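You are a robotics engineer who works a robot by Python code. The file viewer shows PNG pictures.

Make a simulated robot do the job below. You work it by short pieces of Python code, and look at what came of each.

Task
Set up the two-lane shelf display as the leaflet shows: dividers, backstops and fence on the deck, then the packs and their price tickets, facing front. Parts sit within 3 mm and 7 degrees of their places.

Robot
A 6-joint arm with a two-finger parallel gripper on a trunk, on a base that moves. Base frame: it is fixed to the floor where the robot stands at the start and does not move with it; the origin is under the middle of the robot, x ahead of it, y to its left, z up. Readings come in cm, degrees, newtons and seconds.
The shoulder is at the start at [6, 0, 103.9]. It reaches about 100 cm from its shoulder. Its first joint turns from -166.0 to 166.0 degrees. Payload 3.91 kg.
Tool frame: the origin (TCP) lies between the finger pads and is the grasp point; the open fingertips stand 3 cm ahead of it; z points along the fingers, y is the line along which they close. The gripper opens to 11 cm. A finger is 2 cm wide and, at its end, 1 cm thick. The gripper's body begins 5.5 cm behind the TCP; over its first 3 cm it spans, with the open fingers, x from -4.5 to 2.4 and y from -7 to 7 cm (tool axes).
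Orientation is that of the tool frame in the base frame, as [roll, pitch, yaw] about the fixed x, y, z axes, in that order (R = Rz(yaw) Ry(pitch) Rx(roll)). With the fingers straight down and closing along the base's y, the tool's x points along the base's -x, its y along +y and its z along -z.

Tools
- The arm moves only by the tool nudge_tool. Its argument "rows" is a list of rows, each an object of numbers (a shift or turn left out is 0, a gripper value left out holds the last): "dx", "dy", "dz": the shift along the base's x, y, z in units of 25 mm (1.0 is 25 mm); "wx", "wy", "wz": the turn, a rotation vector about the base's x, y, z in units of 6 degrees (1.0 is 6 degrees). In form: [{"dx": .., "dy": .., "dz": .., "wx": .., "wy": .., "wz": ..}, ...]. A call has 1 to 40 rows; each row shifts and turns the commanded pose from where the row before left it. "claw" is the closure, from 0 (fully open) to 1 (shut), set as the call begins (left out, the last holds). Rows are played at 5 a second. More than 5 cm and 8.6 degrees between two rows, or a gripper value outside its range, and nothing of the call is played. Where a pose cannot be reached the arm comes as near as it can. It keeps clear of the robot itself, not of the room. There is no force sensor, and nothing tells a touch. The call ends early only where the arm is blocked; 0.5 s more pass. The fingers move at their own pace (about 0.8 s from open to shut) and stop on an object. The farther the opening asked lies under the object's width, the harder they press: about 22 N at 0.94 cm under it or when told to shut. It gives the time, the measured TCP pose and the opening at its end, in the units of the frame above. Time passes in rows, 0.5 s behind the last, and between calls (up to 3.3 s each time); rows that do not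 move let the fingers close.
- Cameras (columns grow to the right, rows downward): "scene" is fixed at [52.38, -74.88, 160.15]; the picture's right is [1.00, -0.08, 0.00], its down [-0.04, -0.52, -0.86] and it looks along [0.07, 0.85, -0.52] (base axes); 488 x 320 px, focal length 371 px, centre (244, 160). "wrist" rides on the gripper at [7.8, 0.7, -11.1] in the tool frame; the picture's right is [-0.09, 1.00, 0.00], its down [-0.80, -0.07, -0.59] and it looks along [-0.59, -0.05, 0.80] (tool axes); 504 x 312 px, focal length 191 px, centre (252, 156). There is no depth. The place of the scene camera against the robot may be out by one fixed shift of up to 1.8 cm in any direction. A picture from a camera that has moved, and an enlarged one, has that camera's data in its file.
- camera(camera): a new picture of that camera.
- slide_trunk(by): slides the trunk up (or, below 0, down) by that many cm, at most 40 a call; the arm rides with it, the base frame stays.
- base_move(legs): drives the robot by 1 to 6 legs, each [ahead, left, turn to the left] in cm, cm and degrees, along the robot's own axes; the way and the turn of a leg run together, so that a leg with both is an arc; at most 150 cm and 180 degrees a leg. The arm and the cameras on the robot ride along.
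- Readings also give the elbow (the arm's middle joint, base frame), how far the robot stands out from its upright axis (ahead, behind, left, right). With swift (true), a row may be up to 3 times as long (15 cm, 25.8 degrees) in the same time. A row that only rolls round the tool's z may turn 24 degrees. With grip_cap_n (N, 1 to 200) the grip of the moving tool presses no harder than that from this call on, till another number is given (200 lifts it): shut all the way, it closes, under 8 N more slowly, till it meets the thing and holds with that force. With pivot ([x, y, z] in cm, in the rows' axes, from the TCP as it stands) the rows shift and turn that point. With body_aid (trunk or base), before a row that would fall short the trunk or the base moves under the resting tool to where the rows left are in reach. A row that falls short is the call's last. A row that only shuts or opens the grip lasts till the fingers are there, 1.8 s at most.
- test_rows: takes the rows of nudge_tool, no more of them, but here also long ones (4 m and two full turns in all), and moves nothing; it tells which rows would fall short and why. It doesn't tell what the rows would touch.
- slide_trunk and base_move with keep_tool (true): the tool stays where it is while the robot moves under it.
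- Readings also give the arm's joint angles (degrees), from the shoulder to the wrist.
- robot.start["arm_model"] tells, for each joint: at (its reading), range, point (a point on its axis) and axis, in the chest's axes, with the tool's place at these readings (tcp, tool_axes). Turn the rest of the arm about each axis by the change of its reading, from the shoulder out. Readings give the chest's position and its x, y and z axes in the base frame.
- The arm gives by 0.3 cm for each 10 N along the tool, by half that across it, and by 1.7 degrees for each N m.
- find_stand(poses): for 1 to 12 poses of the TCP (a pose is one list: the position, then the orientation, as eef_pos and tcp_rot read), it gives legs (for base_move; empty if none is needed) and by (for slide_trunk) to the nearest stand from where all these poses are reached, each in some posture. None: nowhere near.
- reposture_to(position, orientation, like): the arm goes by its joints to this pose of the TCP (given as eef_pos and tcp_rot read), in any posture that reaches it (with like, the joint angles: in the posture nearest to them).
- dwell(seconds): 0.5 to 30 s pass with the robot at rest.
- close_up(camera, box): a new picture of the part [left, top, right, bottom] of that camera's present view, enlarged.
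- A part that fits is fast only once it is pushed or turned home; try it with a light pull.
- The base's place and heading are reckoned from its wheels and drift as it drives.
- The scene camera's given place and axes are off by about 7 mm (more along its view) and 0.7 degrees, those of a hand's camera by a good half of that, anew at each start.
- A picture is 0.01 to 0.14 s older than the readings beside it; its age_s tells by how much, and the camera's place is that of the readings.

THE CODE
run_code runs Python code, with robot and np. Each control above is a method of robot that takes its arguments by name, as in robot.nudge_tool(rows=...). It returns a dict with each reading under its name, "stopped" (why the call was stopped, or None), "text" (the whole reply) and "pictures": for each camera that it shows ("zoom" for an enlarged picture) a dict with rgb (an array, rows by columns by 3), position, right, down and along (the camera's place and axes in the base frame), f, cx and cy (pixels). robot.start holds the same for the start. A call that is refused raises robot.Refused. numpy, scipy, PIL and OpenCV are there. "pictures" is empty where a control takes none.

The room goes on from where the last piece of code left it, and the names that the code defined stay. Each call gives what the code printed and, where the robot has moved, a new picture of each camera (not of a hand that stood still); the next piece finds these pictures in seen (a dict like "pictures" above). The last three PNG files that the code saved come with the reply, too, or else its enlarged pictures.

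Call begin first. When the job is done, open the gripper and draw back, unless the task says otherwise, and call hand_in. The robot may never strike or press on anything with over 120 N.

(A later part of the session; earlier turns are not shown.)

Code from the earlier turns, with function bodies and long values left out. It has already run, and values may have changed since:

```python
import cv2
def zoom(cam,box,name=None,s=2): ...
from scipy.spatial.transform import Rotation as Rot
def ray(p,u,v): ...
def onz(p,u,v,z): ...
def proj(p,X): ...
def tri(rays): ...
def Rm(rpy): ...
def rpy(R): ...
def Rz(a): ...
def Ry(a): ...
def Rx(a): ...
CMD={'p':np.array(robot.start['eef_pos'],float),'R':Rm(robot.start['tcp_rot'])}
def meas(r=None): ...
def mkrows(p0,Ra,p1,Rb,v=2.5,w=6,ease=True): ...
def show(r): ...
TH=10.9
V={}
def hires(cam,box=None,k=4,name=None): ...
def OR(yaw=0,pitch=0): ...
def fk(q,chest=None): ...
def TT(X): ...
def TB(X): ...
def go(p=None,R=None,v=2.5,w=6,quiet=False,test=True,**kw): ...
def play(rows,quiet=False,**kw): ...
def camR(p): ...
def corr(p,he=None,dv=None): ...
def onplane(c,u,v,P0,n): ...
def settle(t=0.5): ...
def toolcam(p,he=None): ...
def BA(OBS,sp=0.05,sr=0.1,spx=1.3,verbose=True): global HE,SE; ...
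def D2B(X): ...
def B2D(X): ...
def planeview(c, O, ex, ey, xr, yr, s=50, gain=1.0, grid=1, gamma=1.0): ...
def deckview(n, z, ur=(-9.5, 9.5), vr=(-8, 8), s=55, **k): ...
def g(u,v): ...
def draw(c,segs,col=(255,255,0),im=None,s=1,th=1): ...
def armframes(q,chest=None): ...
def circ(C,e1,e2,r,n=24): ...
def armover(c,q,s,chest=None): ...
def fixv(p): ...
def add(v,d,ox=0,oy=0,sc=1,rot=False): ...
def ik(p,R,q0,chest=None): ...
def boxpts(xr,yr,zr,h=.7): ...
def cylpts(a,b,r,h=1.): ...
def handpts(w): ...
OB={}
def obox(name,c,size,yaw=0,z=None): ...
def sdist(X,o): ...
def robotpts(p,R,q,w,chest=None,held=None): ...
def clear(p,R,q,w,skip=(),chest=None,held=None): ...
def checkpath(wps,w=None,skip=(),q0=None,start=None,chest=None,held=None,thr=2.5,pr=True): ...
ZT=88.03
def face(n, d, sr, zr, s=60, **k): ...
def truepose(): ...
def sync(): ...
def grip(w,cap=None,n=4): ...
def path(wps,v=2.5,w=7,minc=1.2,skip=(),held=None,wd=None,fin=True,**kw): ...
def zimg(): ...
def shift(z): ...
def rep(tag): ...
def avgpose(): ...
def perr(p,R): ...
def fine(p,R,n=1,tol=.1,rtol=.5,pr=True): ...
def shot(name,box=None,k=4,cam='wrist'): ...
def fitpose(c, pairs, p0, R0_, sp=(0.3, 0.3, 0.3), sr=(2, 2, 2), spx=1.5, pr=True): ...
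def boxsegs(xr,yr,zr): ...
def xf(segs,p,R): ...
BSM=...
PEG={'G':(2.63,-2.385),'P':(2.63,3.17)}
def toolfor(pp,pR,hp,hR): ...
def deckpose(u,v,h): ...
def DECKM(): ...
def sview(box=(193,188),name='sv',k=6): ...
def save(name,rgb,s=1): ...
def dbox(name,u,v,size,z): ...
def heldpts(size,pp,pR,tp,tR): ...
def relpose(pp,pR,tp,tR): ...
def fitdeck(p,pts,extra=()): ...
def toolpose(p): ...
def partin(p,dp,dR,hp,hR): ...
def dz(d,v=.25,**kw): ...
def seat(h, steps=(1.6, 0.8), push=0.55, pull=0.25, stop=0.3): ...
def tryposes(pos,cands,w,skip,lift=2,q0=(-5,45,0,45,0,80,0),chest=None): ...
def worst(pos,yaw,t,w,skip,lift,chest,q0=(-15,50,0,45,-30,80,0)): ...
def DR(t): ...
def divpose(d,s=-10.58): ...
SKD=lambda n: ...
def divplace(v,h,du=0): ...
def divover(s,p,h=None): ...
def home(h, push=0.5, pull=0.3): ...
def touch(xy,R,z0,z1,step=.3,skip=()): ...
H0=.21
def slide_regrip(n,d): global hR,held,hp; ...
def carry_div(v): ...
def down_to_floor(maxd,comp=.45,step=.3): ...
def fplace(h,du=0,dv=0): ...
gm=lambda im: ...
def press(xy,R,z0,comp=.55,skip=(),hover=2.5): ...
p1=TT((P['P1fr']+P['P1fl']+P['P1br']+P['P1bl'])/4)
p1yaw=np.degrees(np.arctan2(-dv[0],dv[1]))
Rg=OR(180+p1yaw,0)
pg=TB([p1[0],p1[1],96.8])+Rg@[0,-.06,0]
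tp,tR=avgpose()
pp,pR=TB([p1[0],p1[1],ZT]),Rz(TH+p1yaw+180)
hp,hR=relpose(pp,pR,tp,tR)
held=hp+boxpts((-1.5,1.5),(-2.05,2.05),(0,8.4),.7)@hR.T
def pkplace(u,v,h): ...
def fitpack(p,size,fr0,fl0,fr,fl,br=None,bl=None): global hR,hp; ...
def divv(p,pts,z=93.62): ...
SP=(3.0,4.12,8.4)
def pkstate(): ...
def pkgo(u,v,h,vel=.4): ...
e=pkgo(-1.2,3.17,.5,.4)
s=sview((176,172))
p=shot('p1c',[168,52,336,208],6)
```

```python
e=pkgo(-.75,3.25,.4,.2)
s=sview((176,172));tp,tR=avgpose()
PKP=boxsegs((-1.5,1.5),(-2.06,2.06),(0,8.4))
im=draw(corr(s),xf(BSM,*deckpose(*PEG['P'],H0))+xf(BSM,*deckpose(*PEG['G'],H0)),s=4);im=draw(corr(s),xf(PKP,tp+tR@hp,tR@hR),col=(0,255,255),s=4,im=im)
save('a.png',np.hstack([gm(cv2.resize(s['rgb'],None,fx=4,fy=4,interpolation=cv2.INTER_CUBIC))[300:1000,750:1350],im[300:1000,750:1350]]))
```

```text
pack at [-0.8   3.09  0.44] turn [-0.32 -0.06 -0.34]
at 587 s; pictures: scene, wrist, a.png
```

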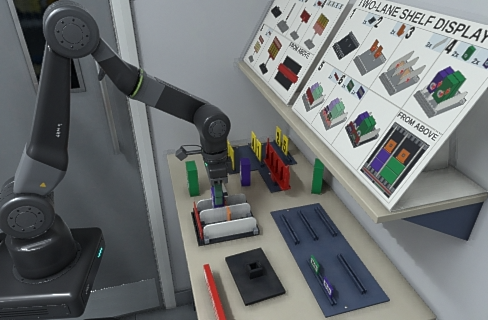

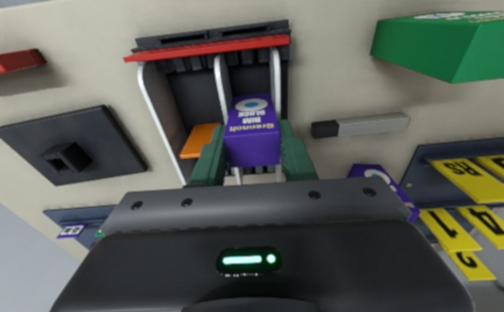

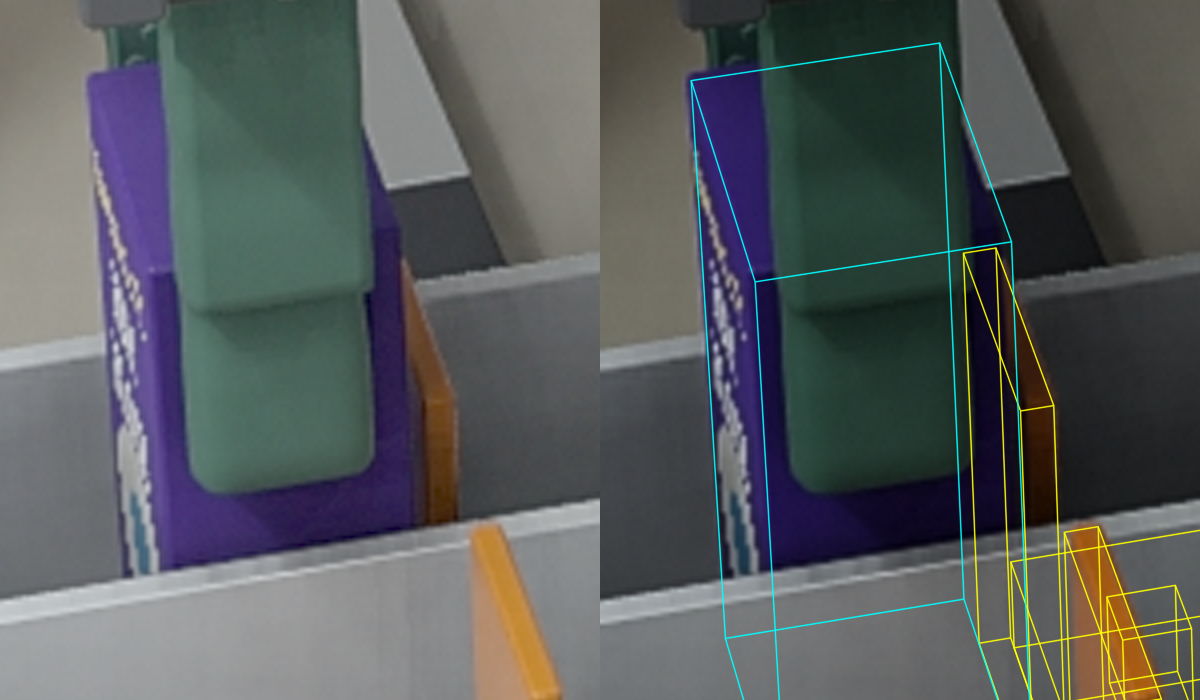

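```python
e=pkgo(-.58,3.27,.3,.15)
down_to_floor(.8,comp=.15,step=.15);pkstate()
grip(5.2,n=6)
dbox('PB',-.8,3.17,(3,4.12),(0,8.62))
path([(CMD['p']+[0,0,5],CMD['R'])],skip=(('fingers','PB'),),minc=.5,v=1,fin=False)
s=sview((176,172));p=shot('p1d',[168,52,336,208],6)
segs=xf(BSM,*deckpose(*PEG['P'],H0))+xf(PKP,*deckpose(-.82,3.17,H0))
im=draw(corr(s),segs,s=4)
save('a.png',np.hstack([gm(cv2.resize(s['rgb'],None,fx=4,fy=4,interpolation=cv2.INTER_CUBIC))[300:1000,750:1350],im[300:1000,750:1350]]))
save('b.png',draw(corr(p),segs+xf(DECKM(),*deckpose(0,0,0)),im=gm(p['rgb'])))
```

```text
pack at [-0.68  3.18  0.31] turn [-0.29 -0.01 -0.3 ]
dz -0.15 z cmd 97.98 err(deck) [ 0.01 -0.12 -0.03] [-0.32 -0.03 -0.3 ] w 4.1
dz -0.15 z cmd 97.83 err(deck) [-0.02  0.02  0.02] [-0.33 -0.05 -0.3 ] w 4.1
dz -0.15 z cmd 97.68 err(deck) [-0.12 -0.05  0.03] [-0.31 -0.03 -0.26] w 4.1
dz -0.15 z cmd 97.53 err(deck) [-0.11 -0.02  0.16] [-0.31 -0.01 -0.25] w 4.1
floor at TCP z 97.7
dz 0.08 z cmd 97.62 err(deck) [-0.13 -0.04  0.08] [-0.2  -0.05 -0.27] w 4.1
   pack at [-0.7   3.2  -0.13] turn [-0.2  -0.05 -0.27]
width 5.16
q end [-20.68  28.76   0.    88.12   0.15  62.7   10.91] | min|q5| 57.1 | limit margin 52.3
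  close: [('fingers', 'BG', 1.3, 0, 0.25), ('fingers', 'BP', 1.5, 0, 0.25), ('fingers', 'DM', 2.2, 0, 0.25), ('fingers', 'DL', 2.2, 0, 0.25)]
t 596.8 pos [51.67, 10.52, 102.66] rot [-179.9, 0.4, -170.7] w 5.16 q [-20.9, 28.9, 0.0, 88.3, -0.1, 62.4, 11.6] stop None
at 597 s; pictures: scene, wrist, a.png, b.png
```

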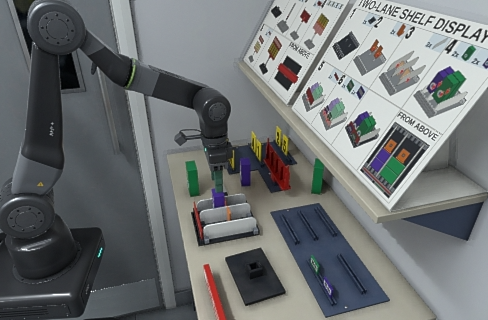

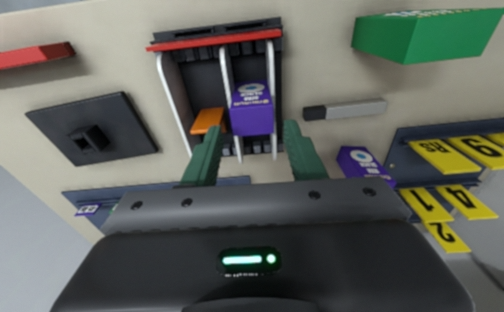

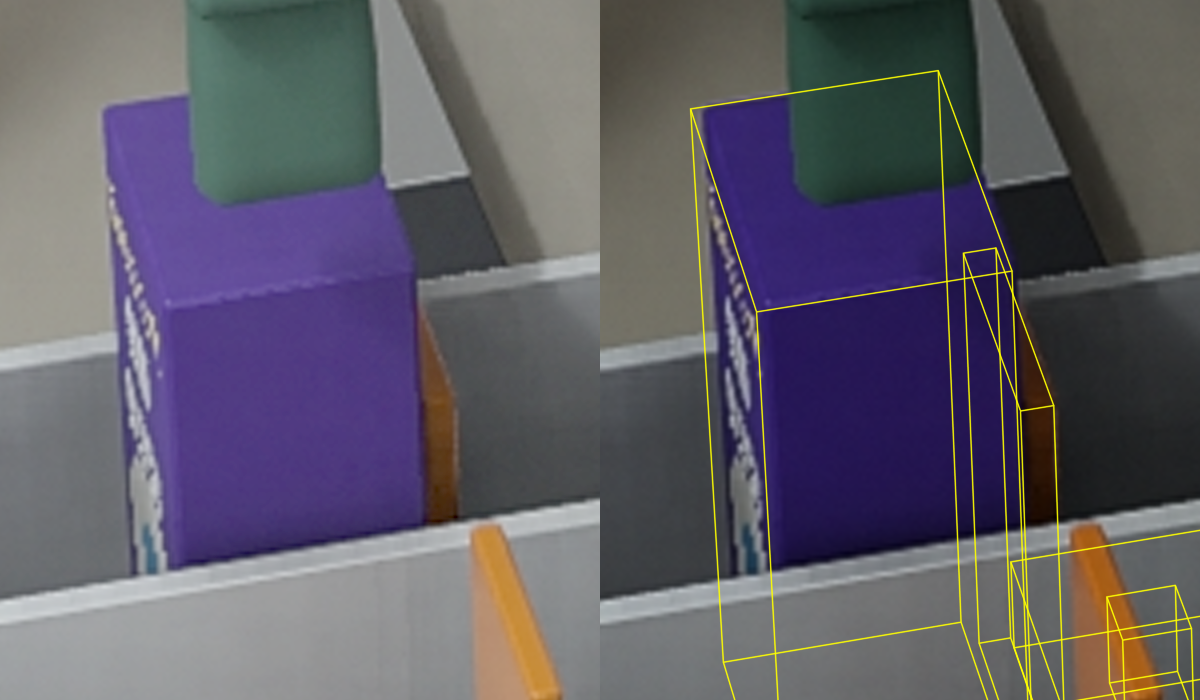

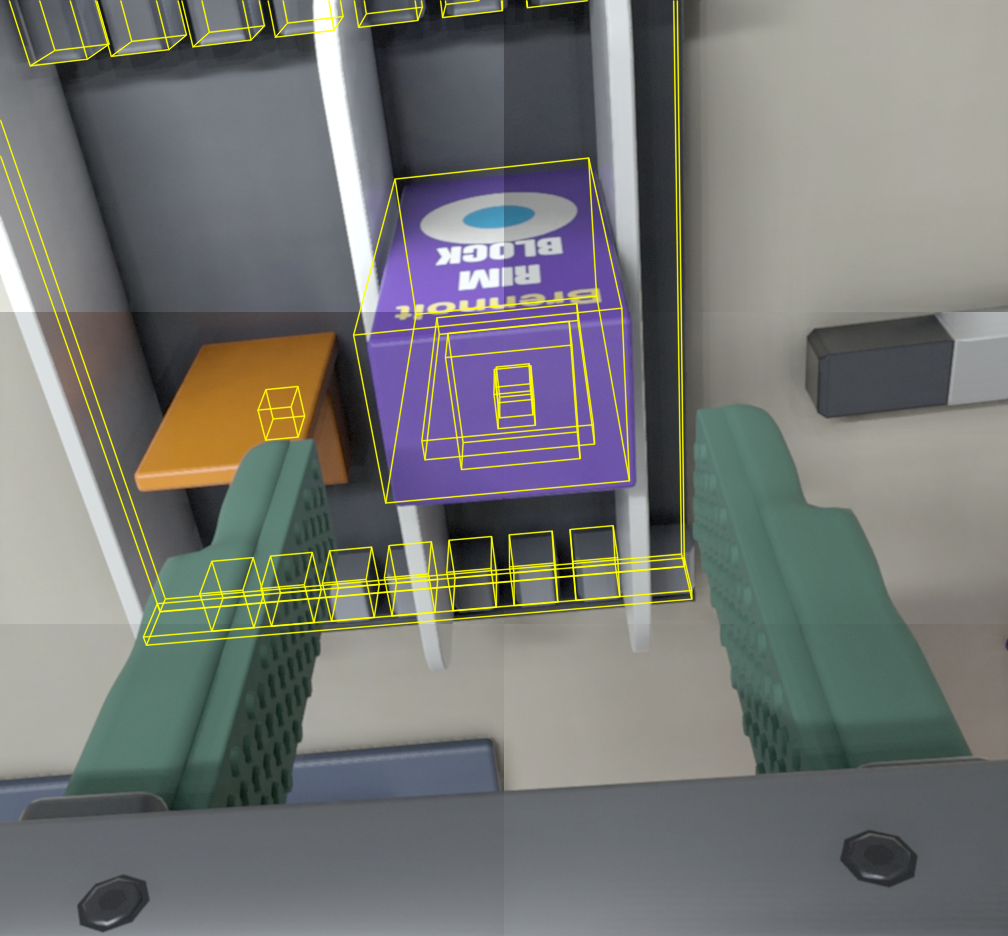

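```python
grip(6.4)
p2=np.array([65.05,15.6]);p2yaw=-10
Rg=OR(p2yaw,24);pp,pR=TB([p2[0],p2[1],ZT]),Rz(TH+p2yaw)
pg=pp+pR@[-1.0,0,8.85]
checkpath([(TB([52,5,106]),OR(0,10)),(pg-Rg[:,2]*5.5,Rg),(pg,Rg),(pg+[0,0,2],Rg)],skip=(('fingers','P2'),))
path([(TB([52,5,106]),OR(0,10)),(pg-Rg[:,2]*5.5,Rg)],skip=(('fingers','P2'),))
p=shot('p2a',[168,0,336,156],6)
save('a.png',draw(corr(p),xf(PKP,pp,pR)))
```

```text
width 6.35
q end [-37.46  40.57   0.    83.15 -22.65  38.82  52.15] | min|q5| 36.2 | limit margin 54.1
  close: [('fingers', 'cards', 1.7, 2, 1.0)]
q end [-38.99  36.1    0.    85.04 -22.08  41.69  52.48] | min|q5| 41.7 | limit margin 54.1
  close: []
fine 1 err(table) [-0.02  0.    0.02] [ 0.03 -0.14 -0.15]
t 603.5 pos [57.66, 27.62, 101.93] rot [179.9, 24.1, -179.3] w 6.35 q [-39.1, 36.2, 0.0, 85.1, -22.4, 41.5, 53.1] stop None
at 604 s; pictures: scene, wrist, a.png
```

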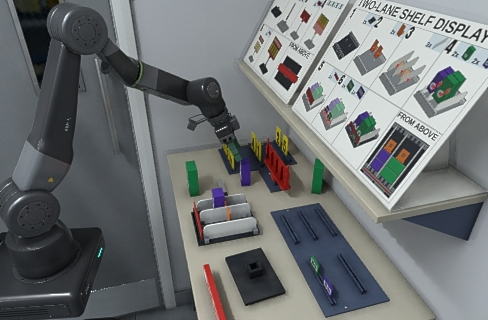

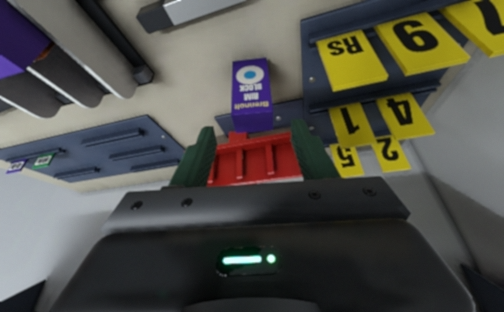

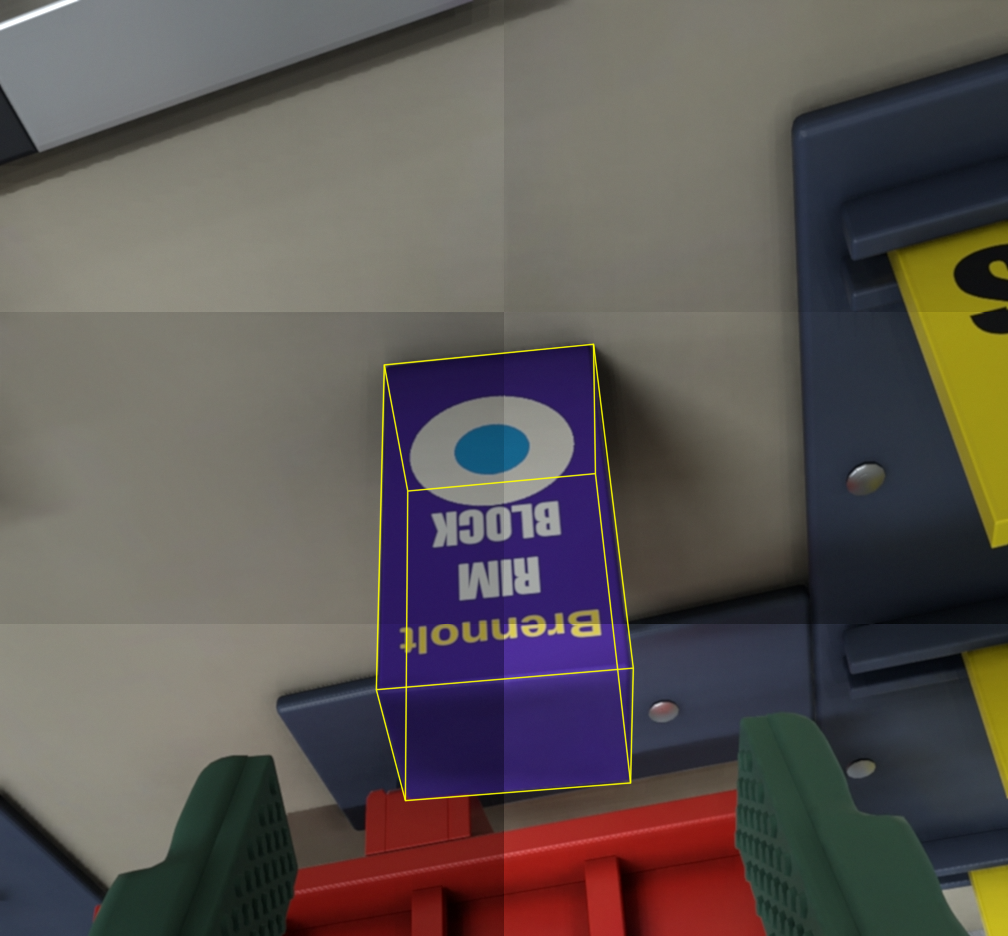

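```python
grip(5.8)
path([(pg,Rg)],skip=(('fingers','P2'),),v=1.5)
grip(0,cap=16,n=8);settle()
tp,tR=avgpose()
hp,hR=relpose(pp,pR,tp,tR);print(hp,rpy(hR));hp[1]=.04
OB.pop('P2');held=hp+boxpts((-1.5,1.5),(-2.05,2.05),(0,8.4),.7)@hR.T
dz(1.5,v=.5)
path([(TB(TT(pg)+[-3,-2,4]),Rg),(TB([58,11,107]),Rg),(TB([53,7,108]),OR(0,24)),pkplace(-4.3,3.17,10),pkplace(-4.3,3.17,5.6)],held=held,skip=(('held','DL'),('held','DM'),('held','BP')),v=2,w=7,minc=.4)
p=shot('p2b',[168,0,336,208],6);save('a.png',gm(p['rgb']))
```

```text
width 5.79
q end [-37.33  42.48   0.    84.43 -24.26  35.85  54.08] | min|q5| 35.9 | limit margin 66.9
  close: [('fingers', 'cards', 2.0, 0, 1.0)]
fine 1 err(table) [-0.04 -0.02  0.08] [-0.02 -0.01 -0.08]
t 607.8 pos [59.89, 27.63, 96.95] rot [180.0, 24.0, -179.2] w 5.79 q [-37.5, 42.3, 0.0, 84.6, -24.5, 35.9, 54.6] stop None
width 4.06
[ 2.71 -0.01  8.47] [-179.98  -23.74  179.72]
dz 1.5 z cmd 98.38 err(deck) [-0.03  0.05  0.02] [ 0.21  0.22 -0.26] w 4.06
q end [-24.13  15.98   0.   111.02 -10.88  30.33  22.39] | min|q5| 30.3 | limit margin 41.0
  close: [('held', 'PB', 0.5, 4, 0.67), ('held', 'FN', 2.0, 4, 1.0), ('held', 'table', 2.4, 0, 0.33)]
fine 1 err(table) [0.02 0.07 0.01] [-0.26  0.11 -0.21]
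t 622.4 pos [47.39, 9.6, 103.27] rot [-179.8, 23.6, -170.1] w 4.06 q [-24.6, 15.9, 0.0, 110.9, -11.8, 30.9, 23.7] stop None
at 622 s; pictures: scene, wrist, a.png
```

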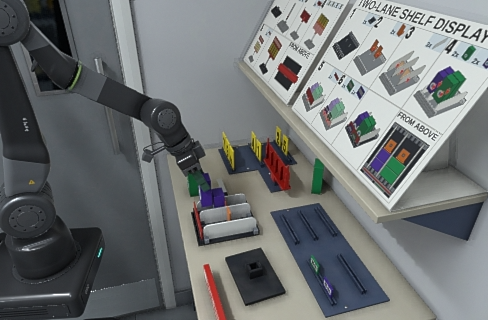

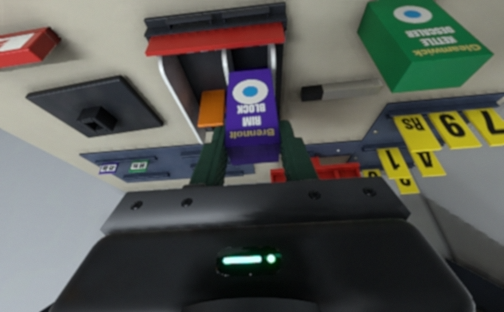

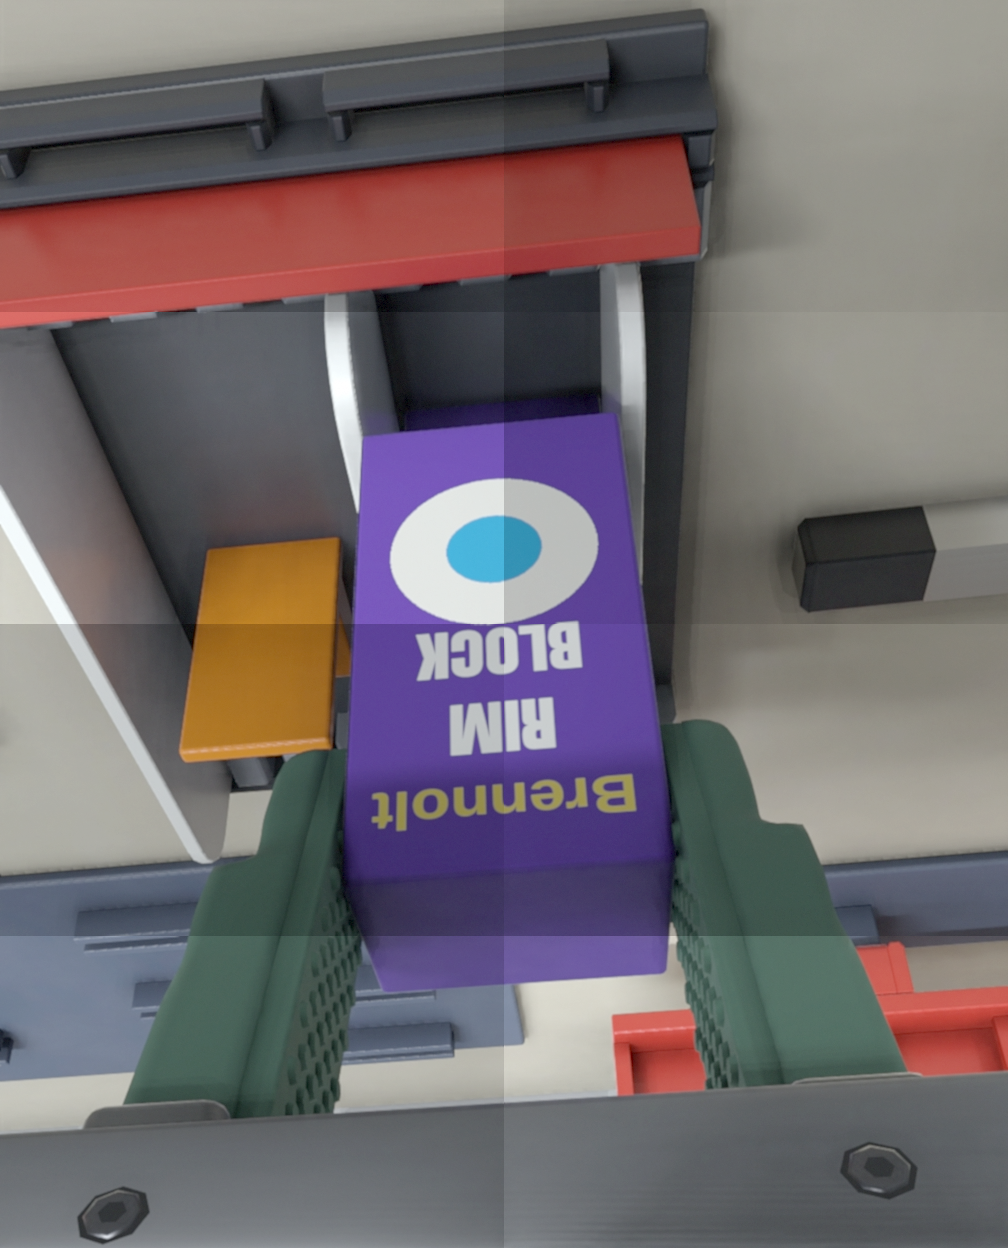

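```python
p=V['p2b']
pos,rot=fitpack(p,SP,(364,436),(618,413),(343,884),(673,860),(384,991),(666,972))
divv(p,[(361,440),(337,440),(360,500),(622,420),(645,420),(642,560)])
s=sview((176,162));tp,tR=avgpose()
def packover(s,M,others,crop=(100,1100,500,1350)):
    tp,tR=avgpose()
    im=draw(corr(s),others,s=4,im=gm(cv2.resize(s['rgb'],None,fx=4,fy=4,interpolation=cv2.INTER_CUBIC)));im=draw(corr(s),xf(M,tp+tR@hp,tR@hR),col=(0,255,255),s=4,im=im)
    a,b,c_,d=crop
    save('a.png',np.hstack([gm(cv2.resize(s['rgb'],None,fx=4,fy=4,interpolation=cv2.INTER_CUBIC))[a:b,c_:d],im[a:b,c_:d]]))
packover(s,PKP,xf(PKP,*deckpose(-.72,3.28,H0)),(150,1100,500,1250))
```

```text
fit local shift [ 0.18  0.02 -0.11] turn [0.34 0.91 0.02] res [2.9 1.5 1.1 2.2 0.3 0.5]
pack bottom centre (deck) [-4.11  3.22  5.49] turn [ 0.08  1.01 -0.19]
(361, 440) [-5.03  1.02] | (337, 440) [-5.08  0.62] | (360, 500) [-3.85  0.77] | (622, 420) [-4.93  5.38] | (645, 420) [-4.89  5.77] | (642, 560) [-1.91  5.77] |
at 622 s; pictures: a.png
```

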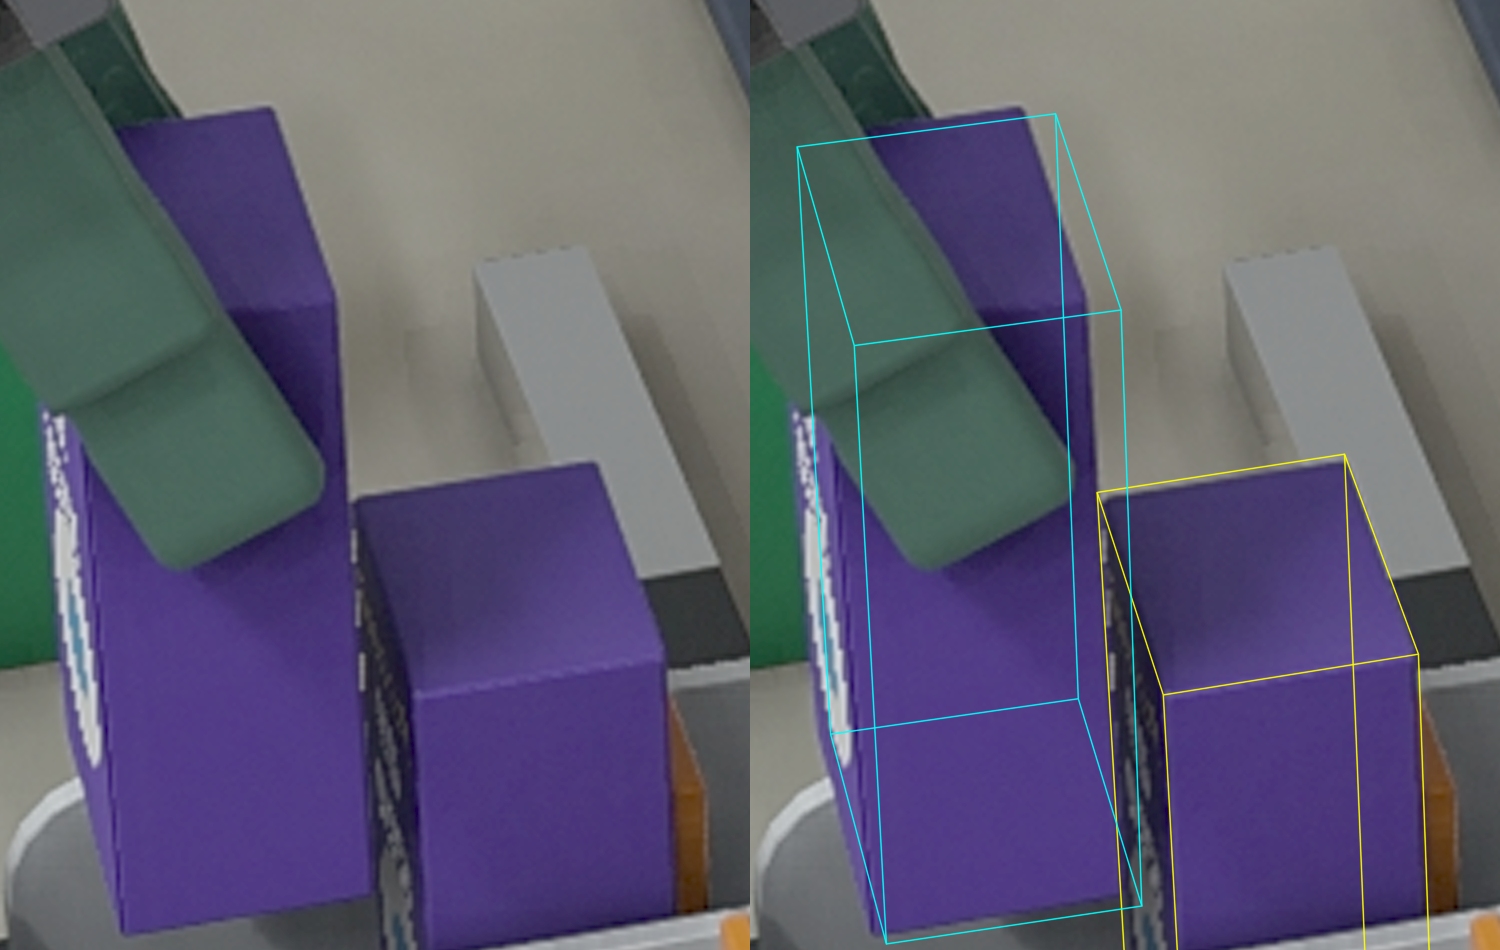

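```python
def intool(c,tp,tR):
    return dict(position=tR.T@(c['position']-tp),right=tR.T@c['right'],down=tR.T@c['down'],along=tR.T@c['along'],f=c['f'],cx=c['cx'],cy=c['cy'],rgb=c['rgb'])
def fitpack2(p,s,size,wp,sp_,crop,ins=.035,sc=4):
    global hp,hR
    a,b,h=size[0]/2-ins,size[1]/2-ins,size[2]
    def L(k): return ({'f':-a,'b':a}[k[0]],{'r':-b,'l':b}[k[1]],ins if k[-1]=='0' else h-ins)
    cs=intool(corr(s),*toolpose(p))
    pr=[(L(k),uv) for k,uv in wp.items()]+[(L(k),((uv[0]+crop[0])/sc,(uv[1]+crop[1])/sc),cs) for k,uv in sp_.items()]
    hp,hR=fitpose(toolcam(p),pr,hp,hR,sp=(.3,.1,.2),sr=(.4,1.5,.4),spx=1.5)
    pos,rot=partin(p,*deckpose(0,0,H0),hp,hR);print('pack bottom centre (deck)',pos,'turn',rot);return pos,rot
fitpack2(p,s,SP,dict(fr0=(364,436),fl0=(618,413),fr=(343,884),fl=(673,860),br=(384,991),bl=(666,972)),dict(bl=(272,107),br=(335,298),br0=(372,893),fr0=(124,935)),(500,150))
packover(s,PKP,xf(PKP,*deckpose(-.72,3.28,H0)),(150,1100,500,1250))
```

```text
fit local shift [-0.19  0.02  0.17] turn [ 0.04 -0.41  0.08] res [1.9 1.4 1.5 2.1 0.2 0.4 2.3 2.6 0.4 1.3]
pack bottom centre (deck) [-4.29  3.23  5.67] turn [ 0.13  0.6  -0.11]
at 622 s; pictures: a.png
```

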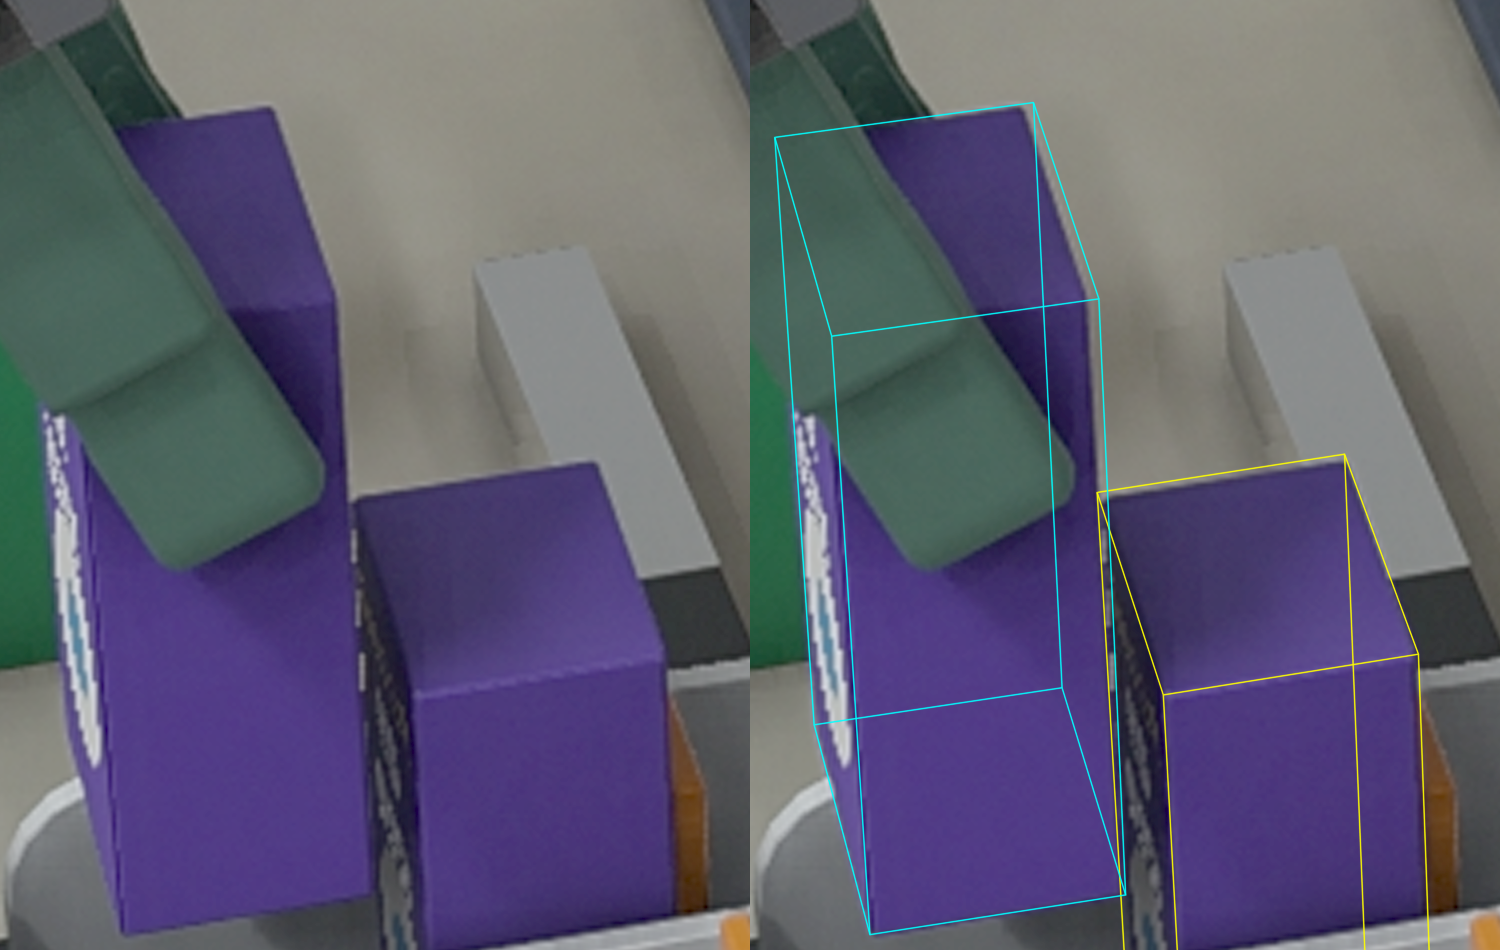

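```python
hR=hR@Ry(-.6)
e=pkgo(-4.25,3.15,5.3)
e=pkgo(-4.25,3.15,4.3,.2)
assert e[2]<.25
e=pkgo(-4.2,3.17,2.2,.6)
assert e[2]<.25
e=pkgo(-3.85,3.17,1.7,.2)
s=sview((176,168));packover(s,PKP,xf(PKP,*deckpose(-.72,3.28,H0))+xf(DECKM(),*deckpose(0,0,0)),(150,1200,500,1250))
p=shot('p2c',[168,0,336,156],6);save('b.png',gm(p['rgb']))
```

```text
pack at [-4.28  3.14  5.31] turn [ 0.13  0.04 -0.11]
   pack at [-4.26  3.15  4.21] turn [ 0.05  0.07 -0.11]
   pack at [-4.21  3.27  2.27] turn [ 0.04  0.04 -0.09]
   pack at [-3.87  3.12  1.71] turn [ 0.04  0.06 -0.16]
at 630 s; pictures: scene, wrist, a.png, b.png
```

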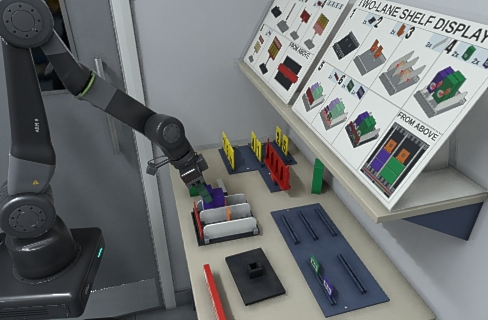

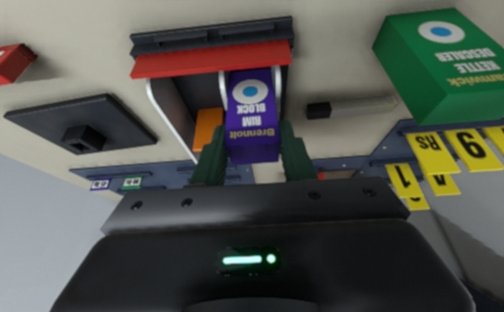

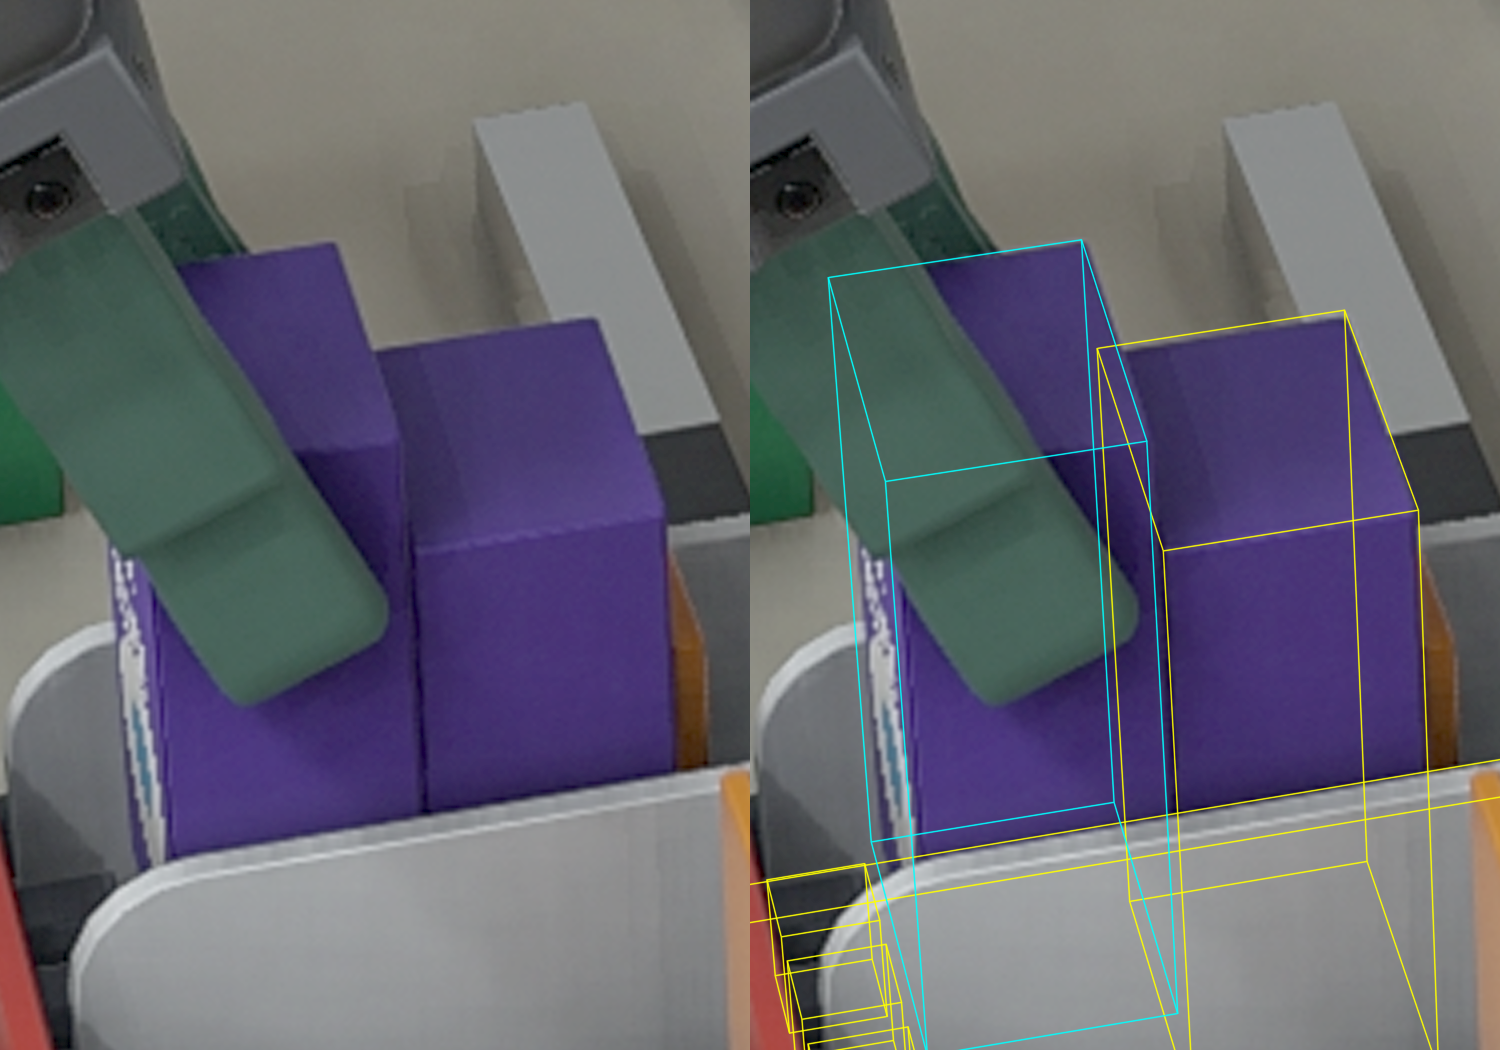

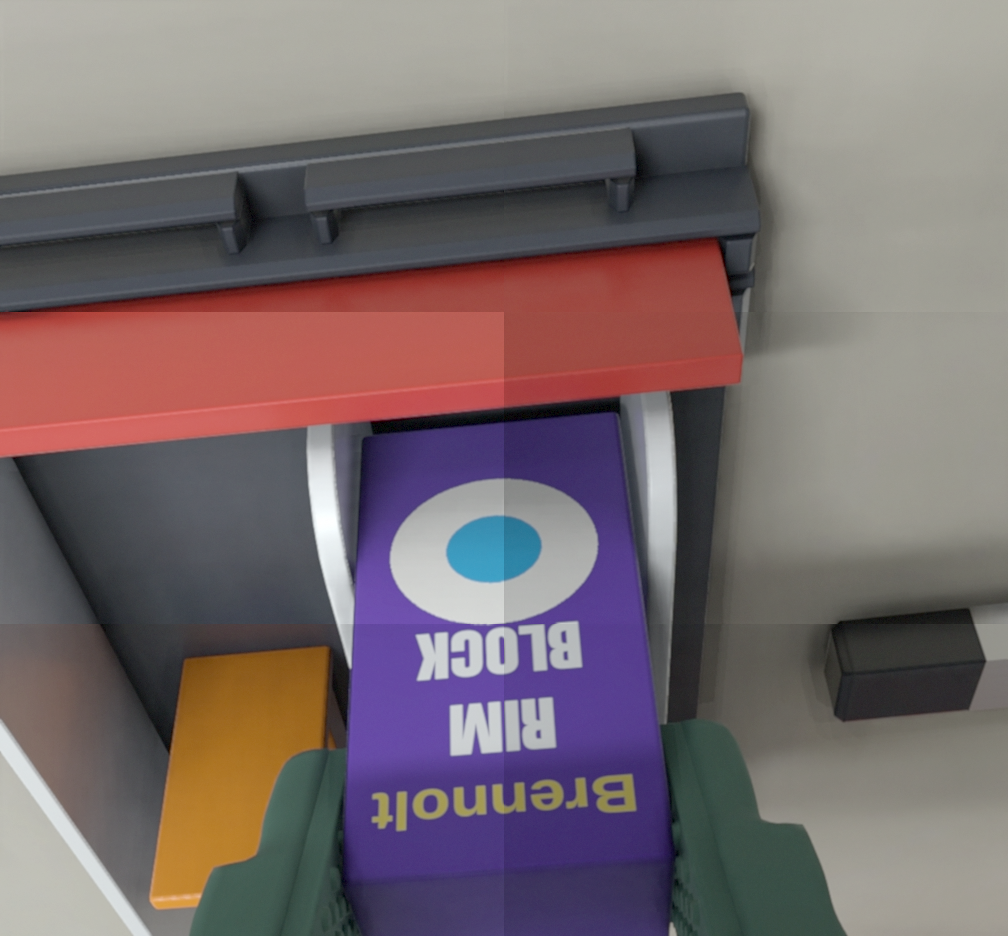

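```python
e=pkgo(-3.85,3.19,1.0,.15)
assert e[2]<.2
e=pkgo(-3.85,3.19,.3,.2)
assert e[2]<.2
down_to_floor(.8,comp=.15,step=.15);pkstate()
grip(5.2,n=6)
dbox('PF',-3.85,3.17,(3,4.12),(0,8.62))
path([(CMD['p']+[0,0,5],CMD['R'])],skip=(('fingers','PF'),('fingers','PB')),minc=.5,v=1,fin=False)
s=sview((176,168))
segs=xf(PKP,*deckpose(-3.87,3.17,H0))+xf(PKP,*deckpose(-.82,3.17,H0))
im=draw(corr(s),segs,s=4)
save('a.png',np.hstack([gm(cv2.resize(s['rgb'],None,fx=4,fy=4,interpolation=cv2.INTER_CUBIC))[250:1100,500:1250],im[250:1100,500:1250]]))
```

```text
pack at [-3.88  3.19  1.03] turn [ 0.08  0.09 -0.1 ]
   pack at [-3.86  3.12  0.36] turn [ 0.08  0.03 -0.15]
dz -0.15 z cmd 97.78 err(deck) [-0.11 -0.01  0.09] [ 0.1  -0.01 -0.12] w 4.06
dz -0.15 z cmd 97.63 err(deck) [0.01 0.06 0.  ] [ 0.14 -0.04 -0.16] w 4.06
dz -0.15 z cmd 97.48 err(deck) [-0.02  0.04  0.11] [ 0.18 -0.15 -0.09] w 4.06
dz -0.15 z cmd 97.33 err(deck) [-0.02  0.06  0.26] [ 0.09 -0.12 -0.12] w 4.06
floor at TCP z 97.58
dz 0.18 z cmd 97.5 err(deck) [0.07 0.03 0.14] [ 0.12 -0.07 -0.18] w 4.06
   pack at [-3.77  3.23  0.02] turn [ 0.12 -0.07 -0.18]
width 5.14
q end [-24.29  17.55   0.   110.87 -12.15  29.21  23.72] | min|q5| 21.7 | limit margin 38.0
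  close: [('fingers', 'DL', 2.0, 0, 0.25), ('fingers', 'DM', 2.0, 0, 0.25)]
t 643.0 pos [47.89, 9.67, 102.47] rot [-179.9, 23.7, -170.2] w 5.14 q [-24.4, 17.4, 0.0, 110.9, -12.3, 29.3, 24.0] stop None
at 643 s; pictures: scene, wrist, a.png
```

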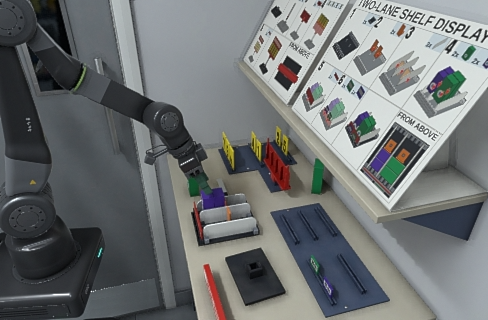

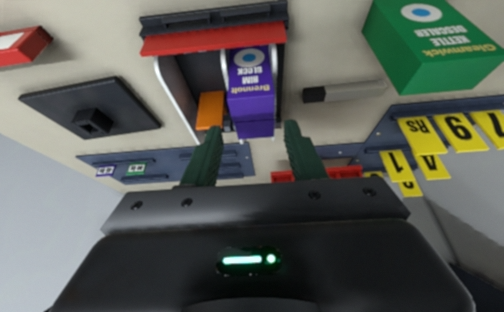

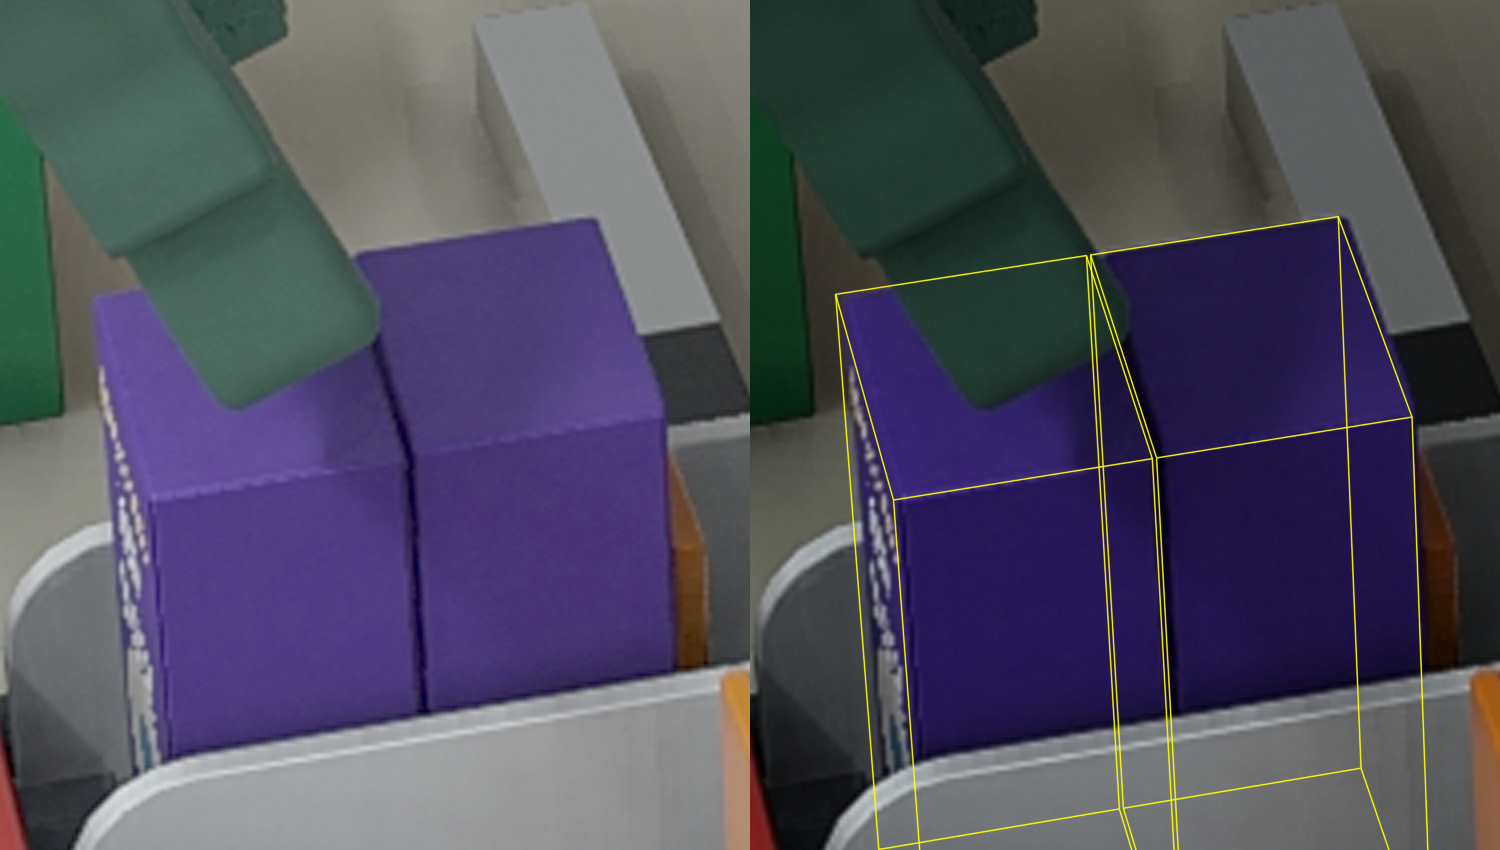

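```python
grip(7.6)
Rg=OR(0,0);pp,pR=TB([47.5,15.5,ZT]),Rz(TH)
path([(CMD['p']+[0,0,2],OR(0,10)),(pp+[0,0,15.5],Rg)])
p=shot('g1c',[168,52,336,156],6);s=sview((160,150))
PKG=boxsegs((-1.5,1.5),(-2.85,2.85),(0,10))
save('b.png',draw(corr(p),xf(PKG,pp,pR),im=gm(p['rgb'])))
save('a.png',np.hstack([gm(cv2.resize(s['rgb'],None,fx=4,fy=4,interpolation=cv2.INTER_CUBIC))[200:1200,500:1100],draw(corr(s),xf(PKG,pp,pR),s=4)[200:1200,500:1100]]))
```

```text
width 7.54
q end [-40.91  26.16   0.    90.73   0.06  63.09  29.99] | min|q5| 37.0 | limit margin 45.2
  close: []
fine 0 err(table) [ 0.   0.1 -0. ] [-0.11  0.06 -0.19]
t 647.8 pos [43.68, 24.31, 103.54] rot [-179.9, -0.1, -169.3] w 7.54 q [-41.1, 26.1, 0.0, 90.7, 0.1, 63.2, 30.4] stop None
at 648 s; pictures: scene, wrist, b.png, a.png
```

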